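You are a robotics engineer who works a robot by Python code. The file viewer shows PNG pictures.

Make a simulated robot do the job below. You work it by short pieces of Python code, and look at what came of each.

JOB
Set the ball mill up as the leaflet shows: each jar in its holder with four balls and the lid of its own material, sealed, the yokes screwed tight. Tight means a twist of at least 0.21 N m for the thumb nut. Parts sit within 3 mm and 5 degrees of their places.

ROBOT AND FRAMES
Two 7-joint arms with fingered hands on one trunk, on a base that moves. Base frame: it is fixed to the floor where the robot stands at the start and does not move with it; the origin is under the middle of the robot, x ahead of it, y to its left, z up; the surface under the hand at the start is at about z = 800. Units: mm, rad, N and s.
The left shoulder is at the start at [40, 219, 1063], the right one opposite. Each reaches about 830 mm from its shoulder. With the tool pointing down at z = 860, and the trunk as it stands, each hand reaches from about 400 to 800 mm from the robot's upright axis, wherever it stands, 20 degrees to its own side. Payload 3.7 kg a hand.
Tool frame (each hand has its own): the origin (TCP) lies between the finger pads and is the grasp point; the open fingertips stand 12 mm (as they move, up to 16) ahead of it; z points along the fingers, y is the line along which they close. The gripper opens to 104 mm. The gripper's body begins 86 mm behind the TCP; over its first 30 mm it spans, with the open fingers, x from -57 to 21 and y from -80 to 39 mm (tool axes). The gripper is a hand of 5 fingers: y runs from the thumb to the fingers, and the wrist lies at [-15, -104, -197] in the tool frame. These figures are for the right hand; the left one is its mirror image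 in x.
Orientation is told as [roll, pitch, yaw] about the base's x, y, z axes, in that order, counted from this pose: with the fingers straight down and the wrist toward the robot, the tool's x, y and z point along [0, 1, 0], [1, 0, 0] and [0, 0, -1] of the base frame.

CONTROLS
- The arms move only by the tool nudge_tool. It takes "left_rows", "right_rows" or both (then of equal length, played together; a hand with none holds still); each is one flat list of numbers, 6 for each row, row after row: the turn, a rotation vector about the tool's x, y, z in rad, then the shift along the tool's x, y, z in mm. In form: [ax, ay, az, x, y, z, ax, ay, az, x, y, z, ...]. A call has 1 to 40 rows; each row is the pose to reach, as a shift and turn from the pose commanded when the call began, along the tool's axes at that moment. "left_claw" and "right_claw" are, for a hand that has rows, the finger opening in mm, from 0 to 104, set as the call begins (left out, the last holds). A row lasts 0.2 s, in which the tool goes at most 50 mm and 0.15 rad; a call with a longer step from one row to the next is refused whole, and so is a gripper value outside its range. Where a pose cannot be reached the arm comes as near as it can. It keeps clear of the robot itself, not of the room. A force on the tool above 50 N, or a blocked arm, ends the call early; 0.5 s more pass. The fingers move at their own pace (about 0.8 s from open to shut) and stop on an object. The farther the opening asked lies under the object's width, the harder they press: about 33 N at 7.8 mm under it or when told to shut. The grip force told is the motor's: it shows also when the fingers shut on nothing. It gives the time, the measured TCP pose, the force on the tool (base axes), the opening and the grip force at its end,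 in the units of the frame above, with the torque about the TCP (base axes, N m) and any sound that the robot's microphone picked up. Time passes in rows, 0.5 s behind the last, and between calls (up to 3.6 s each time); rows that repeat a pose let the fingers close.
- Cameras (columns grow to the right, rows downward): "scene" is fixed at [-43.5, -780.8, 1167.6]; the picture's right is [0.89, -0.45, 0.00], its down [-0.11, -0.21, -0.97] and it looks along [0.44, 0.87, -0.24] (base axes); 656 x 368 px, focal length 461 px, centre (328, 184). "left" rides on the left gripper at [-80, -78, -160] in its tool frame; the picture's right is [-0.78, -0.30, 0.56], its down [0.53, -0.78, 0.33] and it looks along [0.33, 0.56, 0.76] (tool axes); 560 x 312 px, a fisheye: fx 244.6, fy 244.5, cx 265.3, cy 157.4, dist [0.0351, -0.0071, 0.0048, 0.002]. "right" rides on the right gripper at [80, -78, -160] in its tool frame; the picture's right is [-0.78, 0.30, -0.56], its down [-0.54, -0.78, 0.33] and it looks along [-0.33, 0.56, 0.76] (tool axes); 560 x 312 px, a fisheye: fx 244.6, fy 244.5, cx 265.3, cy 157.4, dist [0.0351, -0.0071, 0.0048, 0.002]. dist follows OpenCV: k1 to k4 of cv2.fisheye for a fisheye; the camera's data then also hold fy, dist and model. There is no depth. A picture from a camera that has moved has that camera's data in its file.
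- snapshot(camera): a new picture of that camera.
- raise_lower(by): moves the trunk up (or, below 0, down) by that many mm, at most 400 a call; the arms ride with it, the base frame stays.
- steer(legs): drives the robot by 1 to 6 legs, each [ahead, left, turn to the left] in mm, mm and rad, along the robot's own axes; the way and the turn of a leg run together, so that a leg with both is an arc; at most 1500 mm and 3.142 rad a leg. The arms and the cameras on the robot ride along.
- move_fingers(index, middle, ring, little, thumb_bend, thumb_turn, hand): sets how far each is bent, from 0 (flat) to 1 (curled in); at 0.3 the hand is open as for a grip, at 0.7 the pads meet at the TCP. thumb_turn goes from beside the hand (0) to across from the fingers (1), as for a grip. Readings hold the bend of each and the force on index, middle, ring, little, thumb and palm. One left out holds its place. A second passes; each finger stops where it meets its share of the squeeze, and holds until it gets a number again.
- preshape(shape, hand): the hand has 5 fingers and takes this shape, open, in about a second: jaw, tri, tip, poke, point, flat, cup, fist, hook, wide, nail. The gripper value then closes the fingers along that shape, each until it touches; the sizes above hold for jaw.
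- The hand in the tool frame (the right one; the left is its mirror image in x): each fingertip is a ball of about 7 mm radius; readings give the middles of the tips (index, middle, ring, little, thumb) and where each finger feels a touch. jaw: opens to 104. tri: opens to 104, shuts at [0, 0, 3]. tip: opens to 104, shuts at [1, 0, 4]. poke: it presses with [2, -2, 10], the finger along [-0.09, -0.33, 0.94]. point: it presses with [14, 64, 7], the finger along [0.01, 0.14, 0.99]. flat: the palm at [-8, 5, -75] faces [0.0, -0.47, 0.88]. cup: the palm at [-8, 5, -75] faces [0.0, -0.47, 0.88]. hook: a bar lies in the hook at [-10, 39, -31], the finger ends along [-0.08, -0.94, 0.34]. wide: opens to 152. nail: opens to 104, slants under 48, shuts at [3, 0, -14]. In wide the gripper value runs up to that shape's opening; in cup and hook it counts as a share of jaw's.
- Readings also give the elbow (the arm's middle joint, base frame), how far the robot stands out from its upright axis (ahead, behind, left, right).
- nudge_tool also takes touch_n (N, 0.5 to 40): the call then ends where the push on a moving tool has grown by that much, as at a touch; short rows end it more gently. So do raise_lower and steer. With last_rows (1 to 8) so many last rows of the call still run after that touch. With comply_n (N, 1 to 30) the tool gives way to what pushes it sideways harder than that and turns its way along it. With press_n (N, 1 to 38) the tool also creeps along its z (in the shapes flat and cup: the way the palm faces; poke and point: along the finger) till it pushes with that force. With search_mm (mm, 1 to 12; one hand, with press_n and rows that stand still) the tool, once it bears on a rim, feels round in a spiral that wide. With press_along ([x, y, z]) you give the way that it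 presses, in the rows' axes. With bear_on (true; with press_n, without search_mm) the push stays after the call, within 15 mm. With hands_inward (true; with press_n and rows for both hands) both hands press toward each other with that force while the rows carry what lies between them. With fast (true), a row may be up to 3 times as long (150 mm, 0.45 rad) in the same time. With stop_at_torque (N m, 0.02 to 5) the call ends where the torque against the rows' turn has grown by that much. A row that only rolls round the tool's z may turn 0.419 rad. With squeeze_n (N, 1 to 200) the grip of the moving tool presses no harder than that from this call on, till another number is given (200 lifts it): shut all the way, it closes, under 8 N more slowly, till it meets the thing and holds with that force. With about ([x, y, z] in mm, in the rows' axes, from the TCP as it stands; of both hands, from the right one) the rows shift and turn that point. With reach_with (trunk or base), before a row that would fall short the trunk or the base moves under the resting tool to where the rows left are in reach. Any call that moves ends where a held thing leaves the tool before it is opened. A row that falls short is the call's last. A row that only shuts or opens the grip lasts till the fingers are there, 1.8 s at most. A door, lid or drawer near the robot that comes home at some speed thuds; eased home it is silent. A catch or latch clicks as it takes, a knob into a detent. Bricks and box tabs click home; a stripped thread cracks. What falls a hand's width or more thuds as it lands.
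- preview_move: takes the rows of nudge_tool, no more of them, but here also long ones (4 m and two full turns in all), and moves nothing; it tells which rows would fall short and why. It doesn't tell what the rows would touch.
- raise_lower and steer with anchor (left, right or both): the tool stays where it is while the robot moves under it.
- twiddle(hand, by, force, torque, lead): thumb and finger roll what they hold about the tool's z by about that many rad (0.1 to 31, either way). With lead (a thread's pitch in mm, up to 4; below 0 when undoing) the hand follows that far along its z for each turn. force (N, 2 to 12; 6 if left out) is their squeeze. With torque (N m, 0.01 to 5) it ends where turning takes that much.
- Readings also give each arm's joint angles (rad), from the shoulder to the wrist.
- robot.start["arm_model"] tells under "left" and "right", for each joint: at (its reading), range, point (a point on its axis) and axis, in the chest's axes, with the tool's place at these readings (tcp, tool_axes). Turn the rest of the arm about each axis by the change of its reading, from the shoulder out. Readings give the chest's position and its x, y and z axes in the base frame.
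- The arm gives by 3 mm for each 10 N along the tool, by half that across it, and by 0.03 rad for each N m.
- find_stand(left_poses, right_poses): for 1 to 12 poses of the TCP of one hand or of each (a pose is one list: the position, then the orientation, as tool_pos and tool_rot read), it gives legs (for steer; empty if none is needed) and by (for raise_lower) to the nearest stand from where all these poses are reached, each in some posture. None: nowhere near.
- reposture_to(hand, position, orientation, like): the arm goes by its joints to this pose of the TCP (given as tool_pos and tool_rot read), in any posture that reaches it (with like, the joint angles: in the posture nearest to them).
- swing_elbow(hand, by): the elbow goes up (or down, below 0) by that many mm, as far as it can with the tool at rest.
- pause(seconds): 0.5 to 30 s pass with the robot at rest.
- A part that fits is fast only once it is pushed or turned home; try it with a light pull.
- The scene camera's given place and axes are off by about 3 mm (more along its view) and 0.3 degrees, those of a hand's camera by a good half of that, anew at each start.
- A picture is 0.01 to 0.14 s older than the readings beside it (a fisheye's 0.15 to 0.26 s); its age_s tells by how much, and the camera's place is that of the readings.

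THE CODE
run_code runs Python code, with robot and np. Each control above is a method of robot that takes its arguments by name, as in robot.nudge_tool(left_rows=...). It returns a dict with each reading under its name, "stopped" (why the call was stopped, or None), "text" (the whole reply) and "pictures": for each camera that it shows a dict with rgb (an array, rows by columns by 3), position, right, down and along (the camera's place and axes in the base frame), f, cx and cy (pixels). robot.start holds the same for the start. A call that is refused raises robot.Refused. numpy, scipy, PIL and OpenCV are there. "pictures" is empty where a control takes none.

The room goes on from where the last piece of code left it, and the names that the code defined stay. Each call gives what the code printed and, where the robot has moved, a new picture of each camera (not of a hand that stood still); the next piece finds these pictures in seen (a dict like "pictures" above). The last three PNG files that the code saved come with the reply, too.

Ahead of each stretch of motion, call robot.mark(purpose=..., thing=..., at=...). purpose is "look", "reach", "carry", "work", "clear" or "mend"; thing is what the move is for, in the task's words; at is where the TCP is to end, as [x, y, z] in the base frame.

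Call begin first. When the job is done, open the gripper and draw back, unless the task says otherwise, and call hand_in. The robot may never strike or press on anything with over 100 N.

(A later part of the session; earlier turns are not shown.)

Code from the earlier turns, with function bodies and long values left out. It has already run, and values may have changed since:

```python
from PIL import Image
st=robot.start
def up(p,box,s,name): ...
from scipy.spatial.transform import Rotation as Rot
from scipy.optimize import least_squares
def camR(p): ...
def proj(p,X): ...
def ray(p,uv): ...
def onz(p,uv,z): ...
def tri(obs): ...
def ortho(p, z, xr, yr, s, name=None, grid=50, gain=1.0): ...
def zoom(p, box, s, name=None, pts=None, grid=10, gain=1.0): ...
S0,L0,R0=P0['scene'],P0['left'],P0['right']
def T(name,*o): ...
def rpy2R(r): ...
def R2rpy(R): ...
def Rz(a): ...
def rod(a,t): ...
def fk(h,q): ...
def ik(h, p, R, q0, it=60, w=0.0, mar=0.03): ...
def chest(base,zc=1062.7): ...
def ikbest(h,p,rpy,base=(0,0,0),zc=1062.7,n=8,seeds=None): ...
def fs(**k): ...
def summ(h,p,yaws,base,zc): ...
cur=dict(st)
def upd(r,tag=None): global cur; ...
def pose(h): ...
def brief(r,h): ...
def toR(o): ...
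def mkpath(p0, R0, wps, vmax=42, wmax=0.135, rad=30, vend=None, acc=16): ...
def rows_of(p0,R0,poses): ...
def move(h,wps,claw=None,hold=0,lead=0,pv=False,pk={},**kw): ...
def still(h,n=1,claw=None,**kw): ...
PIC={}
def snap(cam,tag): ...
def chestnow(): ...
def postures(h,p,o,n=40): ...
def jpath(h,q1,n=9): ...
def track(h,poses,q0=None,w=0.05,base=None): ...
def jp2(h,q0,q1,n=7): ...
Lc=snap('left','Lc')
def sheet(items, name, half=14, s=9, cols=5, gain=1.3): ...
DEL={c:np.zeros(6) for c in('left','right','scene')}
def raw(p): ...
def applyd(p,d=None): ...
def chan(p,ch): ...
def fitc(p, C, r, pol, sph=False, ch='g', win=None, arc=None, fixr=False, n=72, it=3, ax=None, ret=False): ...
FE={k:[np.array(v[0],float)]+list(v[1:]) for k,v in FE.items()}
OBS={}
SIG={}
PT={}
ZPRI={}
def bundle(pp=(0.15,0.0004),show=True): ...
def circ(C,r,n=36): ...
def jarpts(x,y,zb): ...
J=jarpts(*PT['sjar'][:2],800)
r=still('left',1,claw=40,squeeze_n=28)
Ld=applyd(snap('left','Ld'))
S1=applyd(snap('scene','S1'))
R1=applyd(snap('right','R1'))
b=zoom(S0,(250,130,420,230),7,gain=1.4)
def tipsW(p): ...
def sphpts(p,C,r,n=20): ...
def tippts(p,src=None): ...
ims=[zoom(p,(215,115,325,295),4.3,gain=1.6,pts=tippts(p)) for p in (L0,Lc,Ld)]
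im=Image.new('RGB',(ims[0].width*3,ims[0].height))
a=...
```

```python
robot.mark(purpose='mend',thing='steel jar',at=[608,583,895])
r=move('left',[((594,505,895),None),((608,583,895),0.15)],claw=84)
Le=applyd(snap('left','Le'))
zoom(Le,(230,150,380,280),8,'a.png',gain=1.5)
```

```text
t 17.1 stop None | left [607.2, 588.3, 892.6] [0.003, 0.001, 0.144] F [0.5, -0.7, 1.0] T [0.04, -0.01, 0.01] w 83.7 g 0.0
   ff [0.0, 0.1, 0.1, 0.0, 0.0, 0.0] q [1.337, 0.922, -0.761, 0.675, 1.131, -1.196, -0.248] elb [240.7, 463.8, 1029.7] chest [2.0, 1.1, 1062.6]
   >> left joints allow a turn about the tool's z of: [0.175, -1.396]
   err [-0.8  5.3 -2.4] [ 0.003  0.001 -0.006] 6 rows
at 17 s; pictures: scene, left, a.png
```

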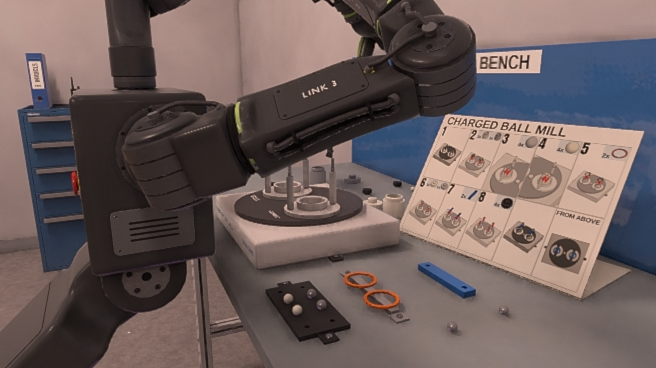

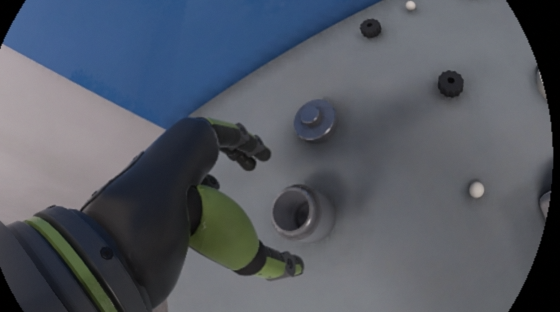

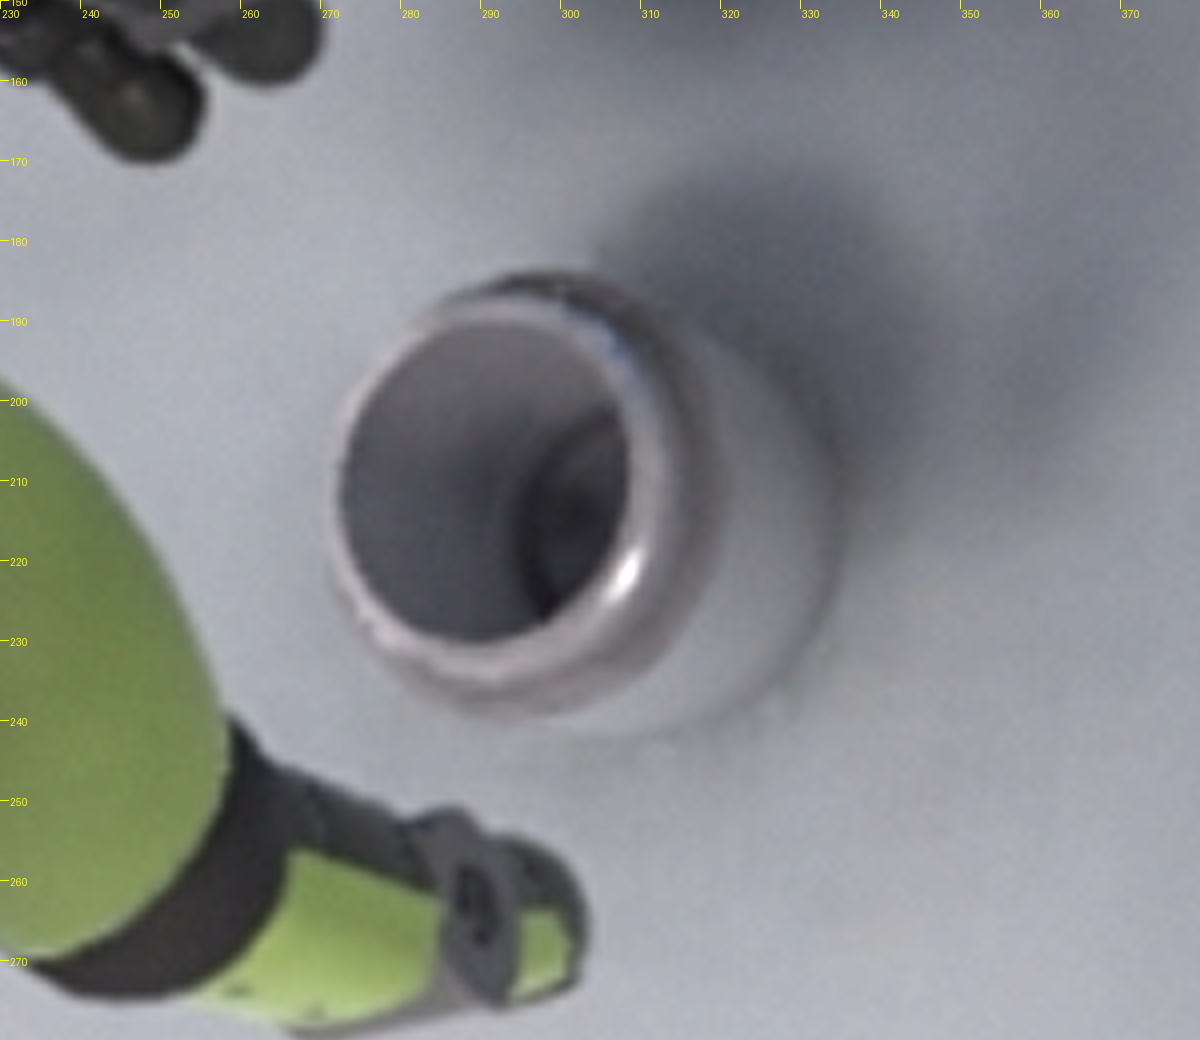

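```python
def addobs(t,names,show=True):
    items=[]
    for nm in names:
        C,r_,pol,sp=FE[nm]; f=fitc(PIC[t],PT.get(nm,C),r_,pol,sph=sp,it=4)
        if f is None: print(t,nm,'fail');continue
        OBS[(t,nm)]=f['uv']; print(t,nm,f['C'].round(1),round(f['r'],1),round(f['res'],2),round(f['n'],2))
        items.append((t,f['uv'],nm,np.vstack([f['E'][::3],f['C']]),28 if r_>10 else 12))
    return items
it=addobs('Ld',['nutA','nutC','bmid'])+addobs('Le',['nutA','nutC','bmid','bfar'])
for n,(z,s) in {'y1l':(810,0.7),'y1r':(810,0.7),'y2f':(810,0.7),'y2n':(810,0.7),'bmid':(808,1),'bfar':(808,1)}.items(): ZPRI[n]=(z,s)
bundle(pp=(0.4,0.0015),show=['nutA','nutC','bmid','bfar','cjar','hC','hS','sjar'])
f=fitc(Le,onz(Le,(290.3,210.2),853),19,1); print(f['C'],f['r'],f['res'],f['n']); sj=f['C']
sheet(it+[('Le',sj-[0,0,20],'',jarpts(sj[0],sj[1],800),40)],'a.png',half=18,s=9,cols=4)
for t in('L0','La','Lb','Lc','Ld','Le'):
    p=PIC[t]; print(t,(p['tR'].T@(p['p0']-p['tp'])).round(2),Rot.from_matrix((p['R0']@p['tR']).T@(Lc['R0']@Lc['tR'])).as_rotvec().round(4))
```

```text
Ld nutA [678.2 387.8 816.1] 3.9 0.08 1.0
Ld nutC [809.7 422.7 818.2] 3.7 0.17 1.0
Ld bmid [567.8 422.4 809.2] 6.9 0.05 1.0
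Le nutA [679.7 389.3 816.1] 3.8 0.11 1.0
Le nutC [812.6 424.9 818.2] 3.6 0.07 1.0
Le bmid [569.4 424.5 809.1] 7.0 0.07 1.0
Le bfar [821.7 351.7 807.8] 6.6 0.09 0.82
left [-0.43  0.43  1.63] [-0.0023  0.003  -0.0009] +- [0.9165 0.9767 0.7934 0.0016 0.0017 0.0015]
right [ 0.88  0.55 -1.59] [-0.0006  0.001  -0.0002] +- [1.004  0.9676 0.9588 0.0018 0.0019 0.0017]
scene [ 1.44 -0.35  1.29] [-0.0025 -0.0024  0.005 ] +- [1.8816 1.851  2.5579 0.0021 0.0021 0.0032]
bfar [822.4 350.7 807.7] +- [1.4 1.2 0.6] {'L0': [0.5, 0.5], 'Lb': [-0.5, 0.3], 'Lc': [0.5, -0.1], 'R0': [0.1, 0.1], 'S0': [-0.1, 0.1], 'Le': [0.3, -0.4]}
bmid [568.7 423.4 807.7] +- [1.1 1.1 0.7] {'L0': [0.6, 0.2], 'Lb': [-0.6, 0.1], 'Lc': [0.2, -0.4], 'R0': [0.1, 0.0], 'Ld': [-1.2, -0.1], 'Le': [0.9, 0.3]}
cjar [626.5 170.6 852. ] +- [1.1 1.1 0.5] {'L0': [0.5, 0.6], 'La': [0.2, -0.3], 'Lb': [-0.6, 0.0], 'Lc': [0.3, -0.0], 'R0': [-0.0, -0.0], 'S0': [-0.4, 0.2]}
hC [363.8 104.6 891.8] +- [1.1 1.1 1.2] {'S0': [-0.2, 0.4], 'L0': [1.0, 0.4], 'R0': [-0.2, -0.3]}
hS [370.3 264.5 891.8] +- [1.2 1.3 1.5] {'S0': [-0.2, 0.1], 'L0': [0.4, 0.4]}
nutA [680.1 388.4 815.2] +- [1.2 1.1 0.7] {'L0': [0.5, 0.4], 'Lb': [-0.5, 0.3], 'Lc': [0.5, -0.4], 'R0': [-0.2, 0.1], 'Ld': [-1.0, -0.3], 'Le': [0.4, -0.1]}
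nutC [815.6 423.9 815.6] +- [1.7 1.2 1.2] {'Lb': [-0.5, 0.2], 'Lc': [0.7, -0.3], 'Ld': [-0.9, -0.1], 'Le': [0.2, -0.1]}
sjar [592.7 504.1 853.5] +- [1.2 1.1 1.5] {'Lb': [-0.5, 0.2], 'Lc': [0.4, -0.4]}
[610.63378528 591.98739375 853.        ] 19.24348071042544 0.06703755041397486 0.9444444444444444
L0 [ -80.08  -75.83 -162.15] [-0.0009 -0.     -0.0017]
La [ -80.38  -77.01 -161.59] [ 0.0015 -0.0008  0.0015]
Lb [ -80.52  -76.45 -160.18] [ 0.0002 -0.0003  0.001 ]
Lc [ -79.29  -77.34 -160.35] [0. 0. 0.]
Ld [ -79.39  -76.38 -160.11] [0.0031 0.0007 0.0035]
Le [ -81.03  -75.64 -162.27] [ 0.0021 -0.001   0.0007]
at 17 s; pictures: a.png
```

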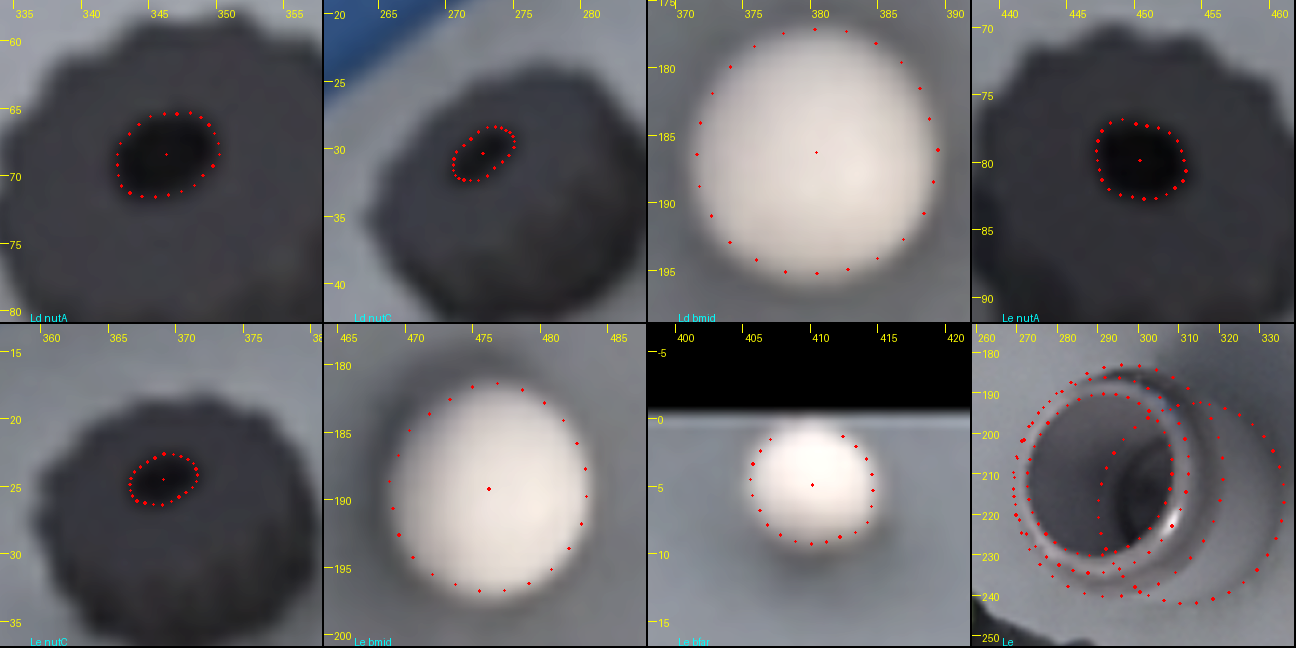

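```python
CMD={'left':(np.array([608.5,587.9,894.2]),rpy2R([0.005,0.002,0.147])),'right':(np.array([417,-88.9,1127.8]),rpy2R([0,0,0.001]))}
HIST=[]
def resync(h): CMD[h]=pose(h)
def terr(h):
    p,R=pose(h); return p-CMD[h][0],Rot.from_matrix(R@CMD[h][1].T).as_rotvec()
def move(h,wps,claw=None,hold=0,lead=0,pv=False,pk={},check=True,**kw):
    p0,R0=CMD[h]; ps=[(p0,R0)]*lead+mkpath(p0,R0,wps,**pk); ps+=[ps[-1]]*hold
    rows=rows_of(p0,R0,ps)
    if pv or check:
        r=robot.preview_move(**{h+'_rows':rows})
        if pv: print(len(ps),'rows:',r['text']); return r
        if 'every row is in reach' not in r['text']: raise RuntimeError('NOT MOVED: '+r['text'])
    a={h+'_rows':rows}
    if claw is not None: a[h+'_claw']=claw
    q0=cur[h+'_joint angles']
    r=robot.nudge_tool(**a,**kw); upd(r); brief(r,h); CMD[h]=ps[-1]
    e=terr(h); print('   err',e[0].round(1),e[1].round(3),len(ps),'rows')
    if r['stopped'] or 'press_n' in kw or 'comply_n' in kw or 'out of reach' in r['text']: resync(h); print('   (resynced)')
    else: HIST.append((h,q0,cur[h+'_joint angles'],e))
    return r
def shift(h,d,rv=(0,0,0),**kw):
    p,R=CMD[h]; return move(h,[(p+np.array(d,float),Rot.from_rotvec(rv).as_matrix()@R)],**kw)
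robot.mark(purpose='reach',thing='steel jar',at=[610,591,835])
r=move('left',[((610.6,591.2,865),0.15),((610.6,591.2,835.5),0.15)],claw=74,hold=1)
Lf=applyd(snap('left','Lf'))
f=fitc(Lf,sj,19,1,arc=(2.0,6.0)); print(f['C'],f['r'],f['res'],f['n'], 'in tool',Lf['tR'].T@(f['C']-Lf['tp']))
zoom(Lf,(200,130,340,280),7,'a.png',gain=1.5,pts=np.vstack([jarpts(sj[0],sj[1],800),tippts(Lf)]))
```

```text
t 18.5 stop None | left [610.7, 592.0, 836.8] [0.005, 0.001, 0.146] F [-0.5, 1.4, -0.6] T [0.02, 0.0, 0.04] w 75.8 g 0.1
   ff [0.0, 0.0, 0.0, 0.1, 0.1, 0.0] q [1.234, 0.892, -0.731, 0.609, 1.155, -1.08, -0.302] elb [242.4, 457.2, 1009.9] chest [2.0, 1.1, 1062.6]
   >> left joints allow a turn about the tool's z of: [0.175, -1.222]
   err [0.1 0.8 1.3] [ 0.005  0.002 -0.004] 5 rows
[608.83065742 589.10895499 853.        ] 18.518560694733377 0.20740735725943793 0.5 in tool [ -2.50731088  -2.28624797 -16.21046098]
at 19 s; pictures: scene, left, a.png
```

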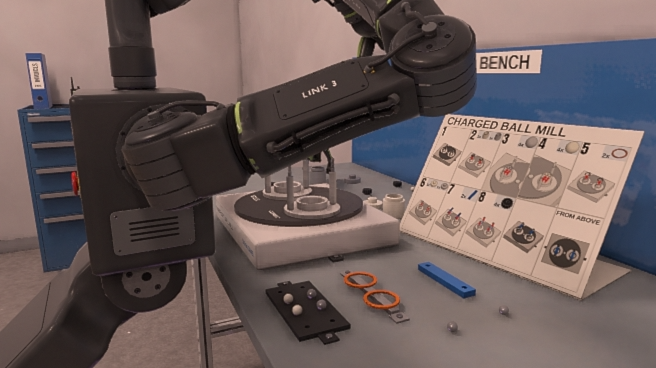

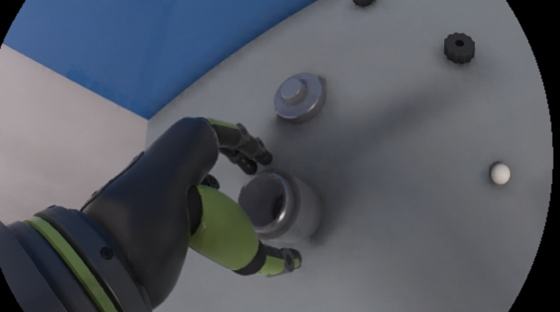

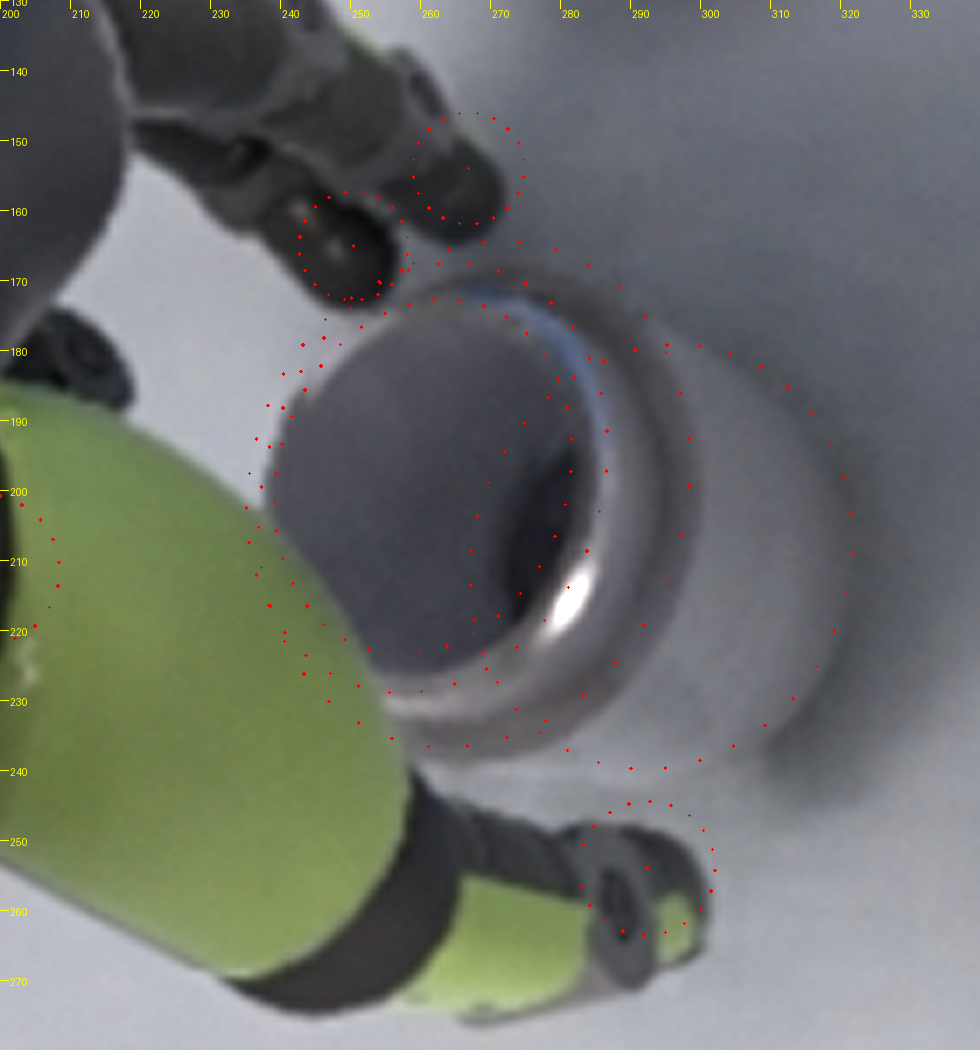

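```python
it=addobs('Lf',['nutA','bmid'])
OBS[('Le','slid')]=fitc(Le,onz(Le,(309.5,115),822),11,0)['uv']; OBS[('Lf','slid')]=fitc(Lf,onz(Lf,(291.5,90),822),11,0)['uv']
MG={};MT={}
def nominal(h):
    R=np.array([[-0.78,-0.30,0.56],[0.53,-0.78,0.33],[0.33,0.56,0.76]])
    return R
def meanmount():
    for h in('left','right'):
        ps=[p for p in PIC.values() if p['cam']==h]
        for p in ps: raw(p)
        MG[h]=(np.mean([p['tR'].T@(p['p0']-p['tp']) for p in ps],0),Rot.from_matrix([p['tR'].T@p['R0'].T for p in ps]).mean().as_matrix())
meanmount()
MT={h:(MG[h][0].copy(),MG[h][1].copy()) for h in MG}
def toolcam(p):
    t,R=MG[p['cam']]; Rt=p['R0'].T@R.T; return p['p0']-Rt@t,Rt
def toolavg(p,w=0.5):
    a,A=toolcam(p); return w*a+(1-w)*p['tp'],Rot.from_rotvec(w*Rot.from_matrix(A@p['tR'].T).as_rotvec()).as_matrix()@p['tR']
def setcam(p,tp,tR,M=None):
    t,R=M or MT[p['cam']]; p['position']=tp+tR@t; p['right'],p['down'],p['along']=(tR@R).T; p['ep'],p['eR']=tp,tR; return p
SC=np.zeros(6)
def bundle2(sp=(0.6,0.0015),show=True,diag=False):
    global SC
    names=sorted({n for t,n in OBS}); names=[n for n in names if sum(1 for k in OBS if k[1]==n)>=2]
    keys=[k for k in OBS if k[1] in names]; tags=sorted({k[0] for k in keys}); ht=[t for t in tags if PIC[t]['cam']!='scene']
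    X0=np.array([PT[n] if n in PT else tri([(PIC[t],OBS[(t,m)]) for t,m in keys if m==n])[0] for n in names])
    by={t:([names.index(k[1]) for k in keys if k[0]==t],np.array([OBS[k] for k in keys if k[0]==t]),np.array([SIG.get(k,0.2) for k in keys if k[0]==t])) for t in tags}
    sg=np.array([[1.3]*3+[0.003]*3,[1.3]*3+[0.003]*3,[3,3,4]+[0.005]*3]); s6=np.array([sp[0]]*3+[sp[1]]*3); AV={t:toolavg(PIC[t]) for t in ht}; n0=18+6*len(ht)
    def un(x): return x[:18].reshape(3,6)*sg,x[18:n0].reshape(-1,6)*s6,x[n0:].reshape(-1,3)
    def mounts(D): return {h:(NOM[h][0]+D[i,:3],Rot.from_rotvec(D[i,3:]).as_matrix()@NOM[h][1]) for i,h in enumerate(('left','right'))}
    def f(x):
        D,E,X=un(x); out=[x[:n0]]; M=mounts(D); dR=Rot.from_rotvec(E[:,3:]).as_matrix()
        for t in tags:
            p=PIC[t]
            if p['cam']=='scene': applyd(p,D[2])
            else: i=ht.index(t); setcam(p,AV[t][0]+E[i,:3],dR[i]@AV[t][1],M[p['cam']])
            ix,uv,s=by[t]; out.append(((proj(p,X[ix])-uv)/s[:,None]).ravel())
        out.append(np.array([(X[names.index(n),2]-z)/s for n,(z,s) in ZPRI.items() if n in names]))
        return np.concatenate(out)
    x0=np.r_[np.zeros(n0),X0.ravel()]
    s=least_squares(f,x0,loss='soft_l1',f_scale=2.0,max_nfev=20); D,E,X=un(s.x); f(s.x)
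    sd=np.sqrt(np.diag(np.linalg.inv(s.jac.T@s.jac))); MT.update(mounts(D)); DEL['scene']=D[2]
    for i,c in enumerate(('left','right','scene')): print(c,D[i,:3].round(2),D[i,3:].round(4),'+-',(sd[6*i:6*i+6]*sg[i]).round(4))
    for t,p in PIC.items():
        if p['cam']=='scene': applyd(p)
        elif t not in ht: setcam(p,*toolavg(p))
    if diag:
        for t in ht:
            p=PIC[t];a,A=toolcam(p); print(t,'reading-est',(p['tp']-p['ep']).round(1),Rot.from_matrix(p['tR']@p['eR'].T).as_rotvec().round(4),'cam-est',(a-p['ep']).round(1),Rot.from_matrix(A@p['eR'].T).as_rotvec().round(4))
    sdX=sd[n0:].reshape(-1,3)
    for i,n in enumerate(names):
        PT[n]=X[i]
        if show is True or (show and n in show): print(n,X[i].round(1),'+-',sdX[i].round(1),{t:(proj(PIC[t],X[i])-OBS[(t,m)]).round(1).tolist() for t,m in keys if m==n})
NOM={h:(MG[h][0].copy(),MG[h][1].copy()) for h in MG}
print(MG)
bundle2(sp=(0.8,0.002),show=['nutA','bmid','slid'],diag=True)
f=fitc(Lf,onz(Lf,(260,200),852.5),19,1,arc=(2.0,6.0),fixr=True); print(f['C'],f['res'],f['n'], 'in tool',Lf['eR'].T@(f['C']-Lf['ep']))
def tipsW(p): return p.get('ep',p['tp'])+p['tips']@p.get('eR',p['tR']).T
zoom(Lf,(200,130,340,280),7,'a.png',gain=1.5,pts=np.vstack([jarpts(f['C'][0],f['C'][1],799.5),tippts(Lf)]))
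```

```text
Lf nutA [678.6 389.6 815.2] 4.0 0.06 1.0
Lf bmid [567.8 424.4 807.1] 7.1 0.06 1.0
{'left': (array([ -79.97580373,  -76.53670482, -160.99530686]), array([[-0.77653225,  0.5344118 ,  0.33376892],
       [-0.29604386, -0.77707283,  0.55544203],
       [ 0.55619754,  0.33250841,  0.76163144]])), 'right': (array([  79.67955965,  -78.69929102, -158.76102107]), array([[-0.7757067 , -0.53467949, -0.33525655],
       [ 0.29588635, -0.77735158,  0.55513583],
       [-0.55743195,  0.33142475,  0.76120119]]))}
left [0.59 0.42 0.96] [ 0.0028 -0.0016 -0.0016] +- [1.0846 1.0727 0.7378 0.0019 0.0017 0.0016]
right [-0.48 -1.04 -1.29] [-0.0004 -0.0009  0.0007] +- [1.0931 1.1035 1.0658 0.0021 0.002  0.002 ]
scene [1.19 0.42 1.55] [-0.0017 -0.0026  0.0059] +- [1.9481 1.8117 2.6601 0.0015 0.0017 0.0032]
L0 reading-est [-0.1 -0.  -0.1] [-0.0005  0.0008 -0.001 ] cam-est [0.7 0.1 1.3] [-0.0001 -0.0012  0.0013]
La reading-est [ 0.1  0.5 -0.1] [ 0.0002 -0.0004  0.    ] cam-est [-0.4 -0.1  0.4] [-0.0002  0.     -0.0008]
Lb reading-est [-0.4 -0.2  0.6] [-0.0006  0.0007 -0.0005] cam-est [-0.1 -0.7 -0.1] [-0.0006 -0.0002 -0.0008]
Lc reading-est [ 0.1 -0.2  0.7] [-0.001  -0.0003  0.0013] cam-est [-0.6  0.6  0.2] [-0.0007 -0.0014  0.002 ]
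Ld reading-est [-0.2 -1.5  0.3] [-0.0007 -0.0009  0.0019] cam-est [-0.2 -0.9 -0.7] [ 0.0004  0.0011 -0.0009]
Le reading-est [ 0.1  1.  -1.5] [ 0.0022 -0.0002 -0.0009] cam-est [ 1.  -0.  -0.4] [ 0.0015  0.0007 -0.001 ]
Lf reading-est [0.1 0.  0.3] [ 0.0014 -0.0004 -0.0013] cam-est [-0.7  0.7 -0.5] [ 0.0005  0.0002 -0.0003]
R0 reading-est [ 0.3  0.3 -0.9] [ 0.0002  0.0006 -0.    ] cam-est [0.4 0.  0. ] [-0.0001  0.      0.0001]
bmid [568.4 423.2 807.8] +- [1.2 1.2 0.7] {'L0': [0.2, -0.1], 'Lb': [-0.1, -0.0], 'Lc': [-0.1, 0.0], 'R0': [0.0, 0.0], 'Ld': [-0.1, 0.0], 'Le': [0.1, -0.0], 'Lf': [0.0, 0.1]}
nutA [679.7 388.3 815.5] +- [1.3 1.2 0.7] {'L0': [-0.0, 0.0], 'Lb': [0.1, 0.1], 'Lc': [0.1, -0.1], 'R0': [-0.2, 0.0], 'Ld': [0.1, -0.0], 'Le': [-0.1, 0.0], 'Lf': [-0.1, -0.1]}
slid [721.6 551.6 821.6] +- [1.7 1.4 1.3] {'S0': [-0.1, -0.1], 'L0': [-0.7, -0.3], 'Lc': [0.0, -0.3], 'Le': [-0.1, 0.1], 'Lf': [0.1, 0.0]}
[609.11797747 591.53658229 852.5       ] 0.08151272275308763 0.5277777777777778 in tool [ -0.16767953  -1.51727017 -16.00070662]
at 19 s; pictures: a.png
```

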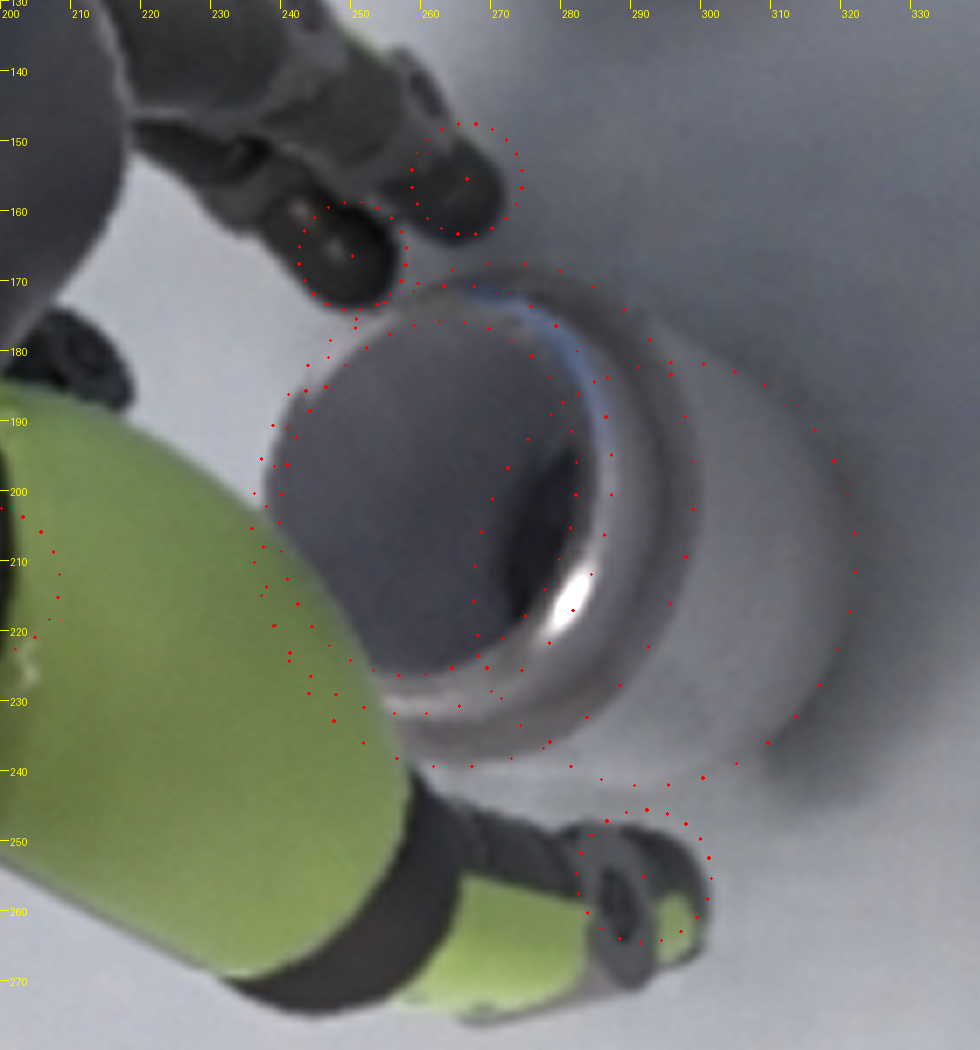

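```python
r=still('left',1,claw=46,squeeze_n=7)
print(r['left_fingertips']); print([ (k,r[k]) for k in r if k not in st and k!='pictures'])
Lg=snap('left','Lg'); setcam(Lg,Lf['ep'],Lf['eR'])
zoom(Lg,(200,130,340,280),7,'a.png',gain=1.5,pts=np.vstack([jarpts(f['C'][0],f['C'][1],799.5),tippts(Lg)]))
```

```text
t 20.0 stop None | left [610.9, 591.9, 836.4] [0.005, 0.001, 0.146] F [0.4, -0.8, -0.4] T [0.0, 0.02, 0.03] w 49.5 g 7.0
   ff [4.3, 2.6, 0.0, 0.1, 6.5, 0.0] q [1.232, 0.892, -0.731, 0.611, 1.155, -1.079, -0.3] elb [242.4, 457.2, 1009.9] chest [2.2, 1.2, 1062.6]
   >> left_mean force: [-0.07, 0.15, -0.11] / left_touch: [[-8.2, 27.5, 3.6], [7.3, 25.2, 3.2], -, -, [-0.3, -28.4, 2.8]] / right_mean force: [-0.17, 0.03, -0.01] / left joints allow a turn about the tool's z of: [0.175, -1.222]
[[-9.5, 31.3, 4.4], [8.9, 30.1, 3.3], [24.9, -8.3, -60.3], [36.6, -7.5, -66.6], [-0.9, -33.2, 2.8]]
[('left_mean force', [-0.07, 0.15, -0.11]), ('left_touch', [[-8.2, 27.5, 3.6], [7.3, 25.2, 3.2], None, None, [-0.3, -28.4, 2.8]]), ('right_mean force', [-0.17, 0.03, -0.01]), ("left joints allow a turn about the tool's z of", [0.175, -1.222])]
at 20 s; pictures: scene, left, a.png
```

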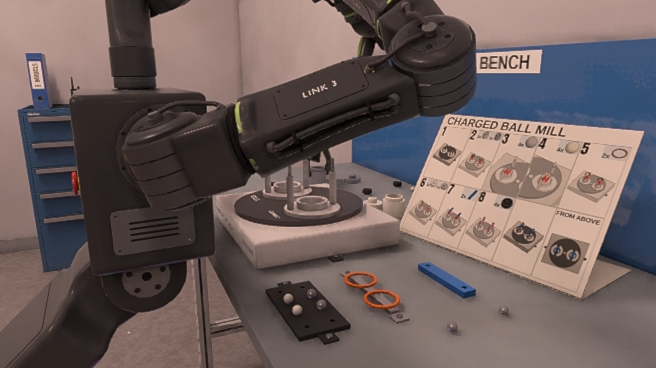

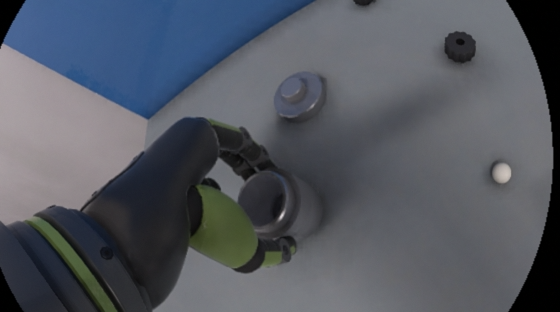

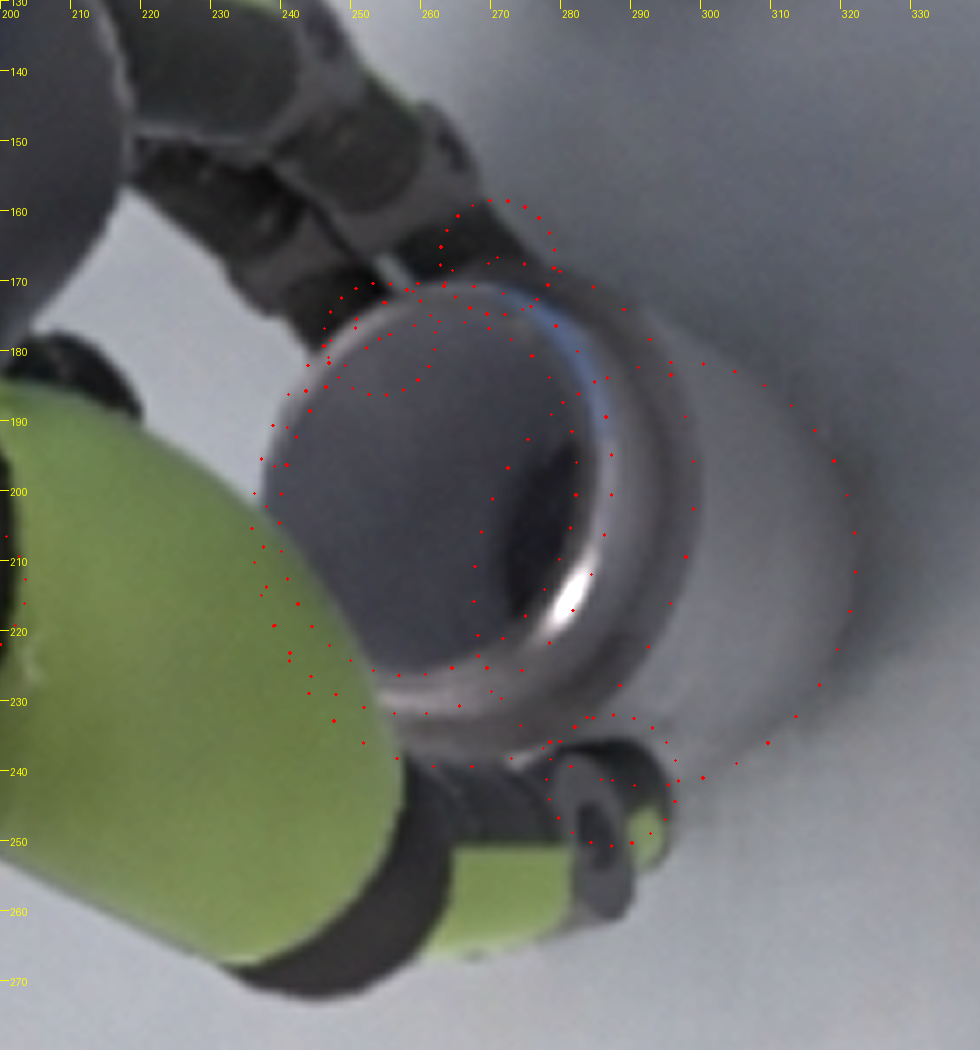

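```python
robot.mark(purpose='carry',thing='steel jar',at=[370,264.5,912])
r=shift('left',(0,0,25),claw=42,squeeze_n=13,lead=2,hold=2,pk=dict(vmax=12,acc=6))
print(r['left_fingertips'])
Lh=snap('left','Lh'); setcam(Lh,*toolavg(Lh))
def intool(p,X): return p['eR'].T@(np.array(X,float)-p['ep'])
def W(p,x): return p['ep']+np.array(x,float)@p['eR'].T
f=fitc(Lh,W(Lh,(0,-1,-16)),19,1,arc=(2.0,6.0),fixr=True); print(f['res'],f['n'], 'in tool',intool(Lh,f['C']))
zoom(Lh,(200,130,340,280),7,'a.png',gain=1.5,pts=jarpts(f['C'][0],f['C'][1],f['C'][2]-53))
```

```text
t 21.8 stop None | left [611.1, 592.7, 860.1] [0.005, 0.001, 0.144] F [0.4, 0.0, -5.2] T [-0.03, -0.02, -0.01] w 47.2 g 12.9
   ff [6.4, 4.9, 0.0, 0.0, 11.5, 0.1] q [1.278, 0.901, -0.733, 0.632, 1.134, -1.131, -0.284] elb [242.3, 460.1, 1018.9] chest [2.6, 2.5, 1062.2]
   >> left_mean force: [-0.35, 0.0, -5.38] / left_touch: [[-7.9, 25.2, 3.2], [7.2, 24.8, 4.5], -, -, [-0.2, -27.5, 2.5]] / right_mean force: [0.5, 0.07, 0.07] / left joints allow a turn about the tool's z of: [0.175, -1.222]
   err [ 0.5  1.5 -0.4] [ 0.005  0.002 -0.006] 8 rows
[[-9.5, 31.3, 4.4], [8.9, 29.4, 2.8], [25.2, -4.3, -66.1], [37.3, -6.4, -70.3], [0.8, -34.2, 2.9]]
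Traceback (most recent call last):
  File "code28", line 5, in <module>
    Lh=snap('left','Lh'); setcam(Lh,*toolavg(Lh))
                                     ~~~~~~~^^^^
  File "code26", line 18, in toolavg
    a,A=toolcam(p); return w*a+(1-w)*p['tp'],Rot.from_rotvec(w*Rot.from_matrix(A@p['tR'].T).as_rotvec()).as_matrix()@p['tR']
        ~~~~~~~^^^
  File "code26", line 16, in toolcam
    t,R=MG[p['cam']]; Rt=p['R0'].T@R.T; return p['p0']-Rt@t,Rt
                         ~^^^^^^
KeyError: 'R0'
at 22 s; pictures: scene, left
```

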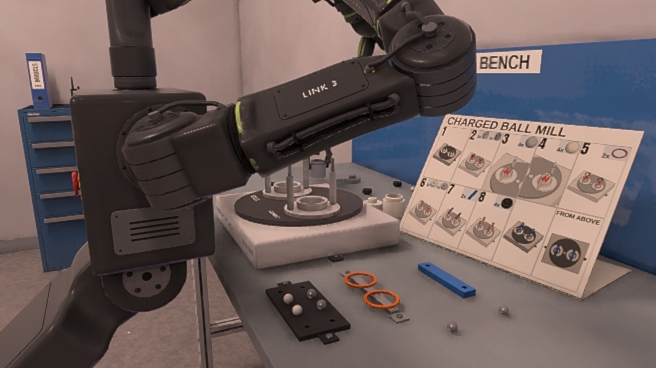

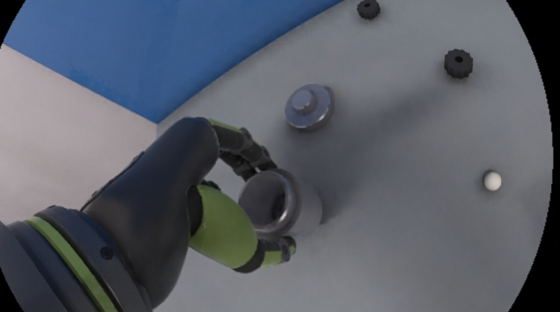

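```python
PIC.pop('Lg',None)
def look(cam,tag):
    p=snap(cam,tag); raw(p)
    if cam=='scene': applyd(p)
    else: setcam(p,*toolavg(p))
    return p
def intool(p,X): return p['eR'].T@(np.array(X,float)-p['ep'])
def W(p,x): return p['ep']+np.array(x,float)@p['eR'].T
Lh=look('left','Lh')
f=fitc(Lh,W(Lh,(0,-1,-16)),19,1,arc=(2.0,6.0),fixr=True); print(f['res'],f['n'], 'in tool',intool(Lh,f['C']))
zoom(Lh,(200,130,340,280),7,'a.png',gain=1.5,pts=jarpts(f['C'][0],f['C'][1],f['C'][2]-53))
print(PT['hS'],PT['hC'])
wp=[((590,570,960),None),((470,400,1050),None),((375,290,1050),-1.5),((370.3,264.5,1010),-1.6),((370.3,264.5,950),-1.6)]
move('left',wp,pv=True)
for q,e,er,el in track('left',mkpath(*CMD['left'],wp))[::3]: print(q.round(2),round(e,1),el.round())
```

```text
0.1637338719086614 0.6111111111111112 in tool [ -2.24614516  -1.49698082 -16.01021382]
[370.0721679  264.20817055 892.30282422] [363.61137362 104.58436828 892.04388754]
18 rows: every row is in reach
left fingertips at the last pose, as now bent (base frame): [[361.0, 234.0, 946.0], [379.0, 235.0, 947.0], [396.0, 268.0, 1016.0], [408.0, 269.0, 1020.0], [373.0, 298.0, 947.0]]
[ 1.29  0.9  -0.73  0.63  1.15 -1.15 -0.31] 0.0 [ 245.  462. 1019.]
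[ 1.49  0.91 -0.72  0.6   1.24 -1.42 -0.63] 0.0 [ 248.  463. 1060.]
[ 1.41  1.04 -0.67  1.03  1.49 -1.65 -0.65] 0.0 [ 212.  489. 1050.]
[ 1.45  1.09 -0.7   1.31  1.76 -1.81 -0.66] 0.0 [ 199.  497. 1057.]
[ 1.43  1.15 -0.74  1.62  2.05 -1.81 -0.67] 0.0 [ 185.  504. 1057.]
[ 1.29  1.18 -0.81  1.87  2.12 -1.65 -0.79] 0.0 [ 174.  509. 1038.]
at 22 s; pictures: scene, a.png
```

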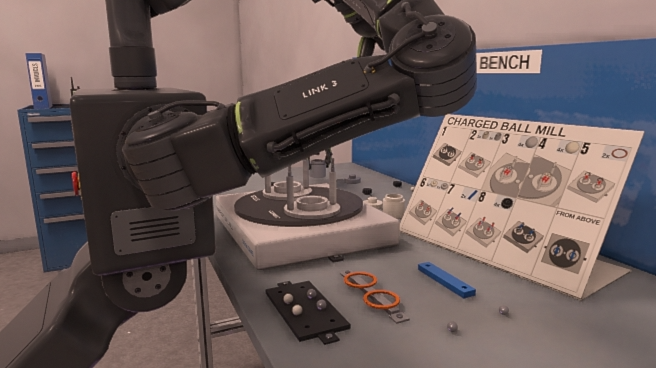

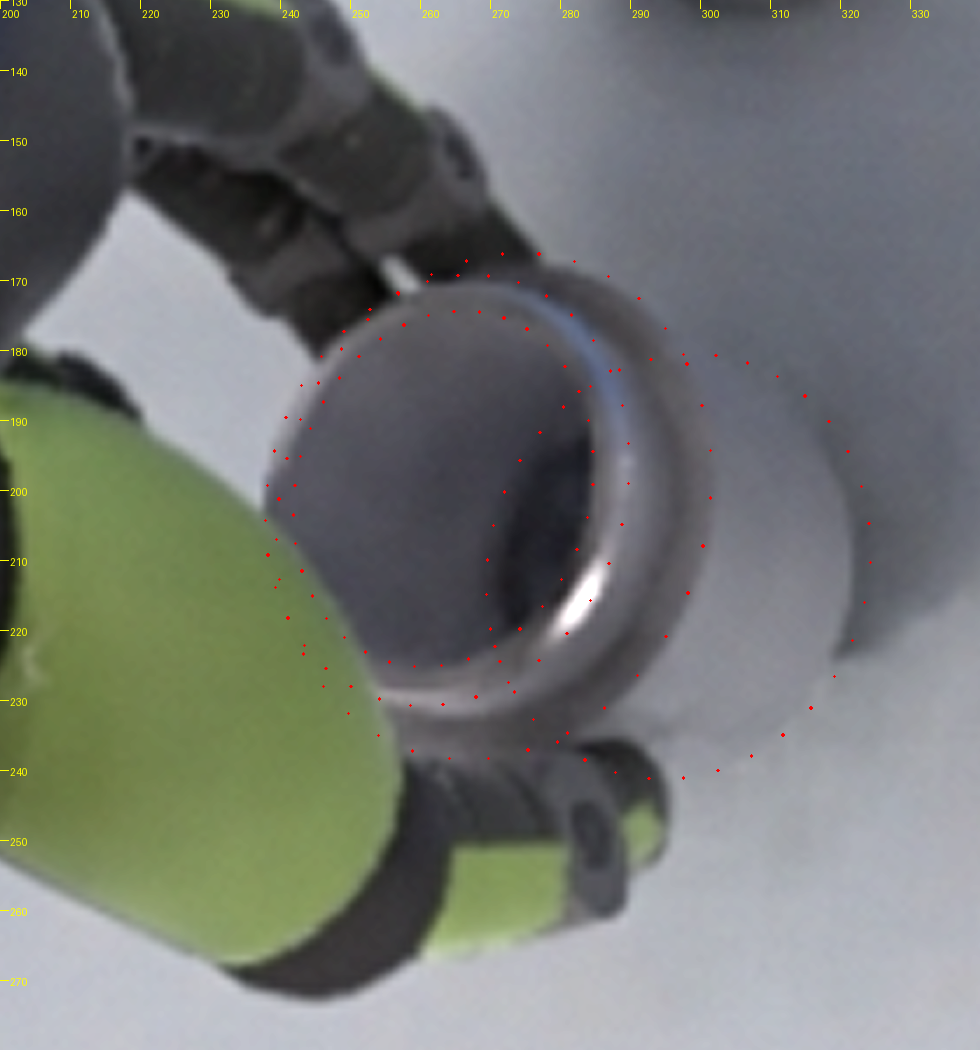

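```python
wp=[((595,570,940),None),((450,390,1045),None),((372,270,1040),-2.1),((370.3,264.3,950),-2.15)]
r=move('left',wp,pk=dict(vmax=36,acc=10,rad=40),hold=1)
Li=look('left','Li'); Ri=look('right','Ri'); Si=look('scene','Si')
zoom(Li,(190,90,440,312),5,'a.png',gain=1.2)
zoom(Si,(250,140,340,215),12,'b.png',gain=1.4)
```

```text
t 26.8 stop None | left [371.3, 264.7, 949.6] [-0.001, -0.005, -2.153] F [0.3, 1.0, -5.4] T [-0.03, 0.01, -0.01] w 47.0 g 12.3
   ff [6.9, 5.0, 0.1, 0.1, 12.0, 0.1] q [1.421, 1.073, -1.084, 1.728, 2.227, -1.826, -1.307] elb [208.4, 488.8, 1044.7] chest [1.8, 2.3, 1061.1]
   >> left_touch: [[-7.7, 25.9, 3.9], [6.9, 23.9, 4.1], -, -, [-0.2, -28.7, 2.5]] / left joints allow a turn about the tool's z of: [1.745, -4.363]
   err [ 1.   0.4 -0.4] [-0.004  0.004 -0.003] 24 rows
at 27 s; pictures: scene, left, a.png, b.png
```

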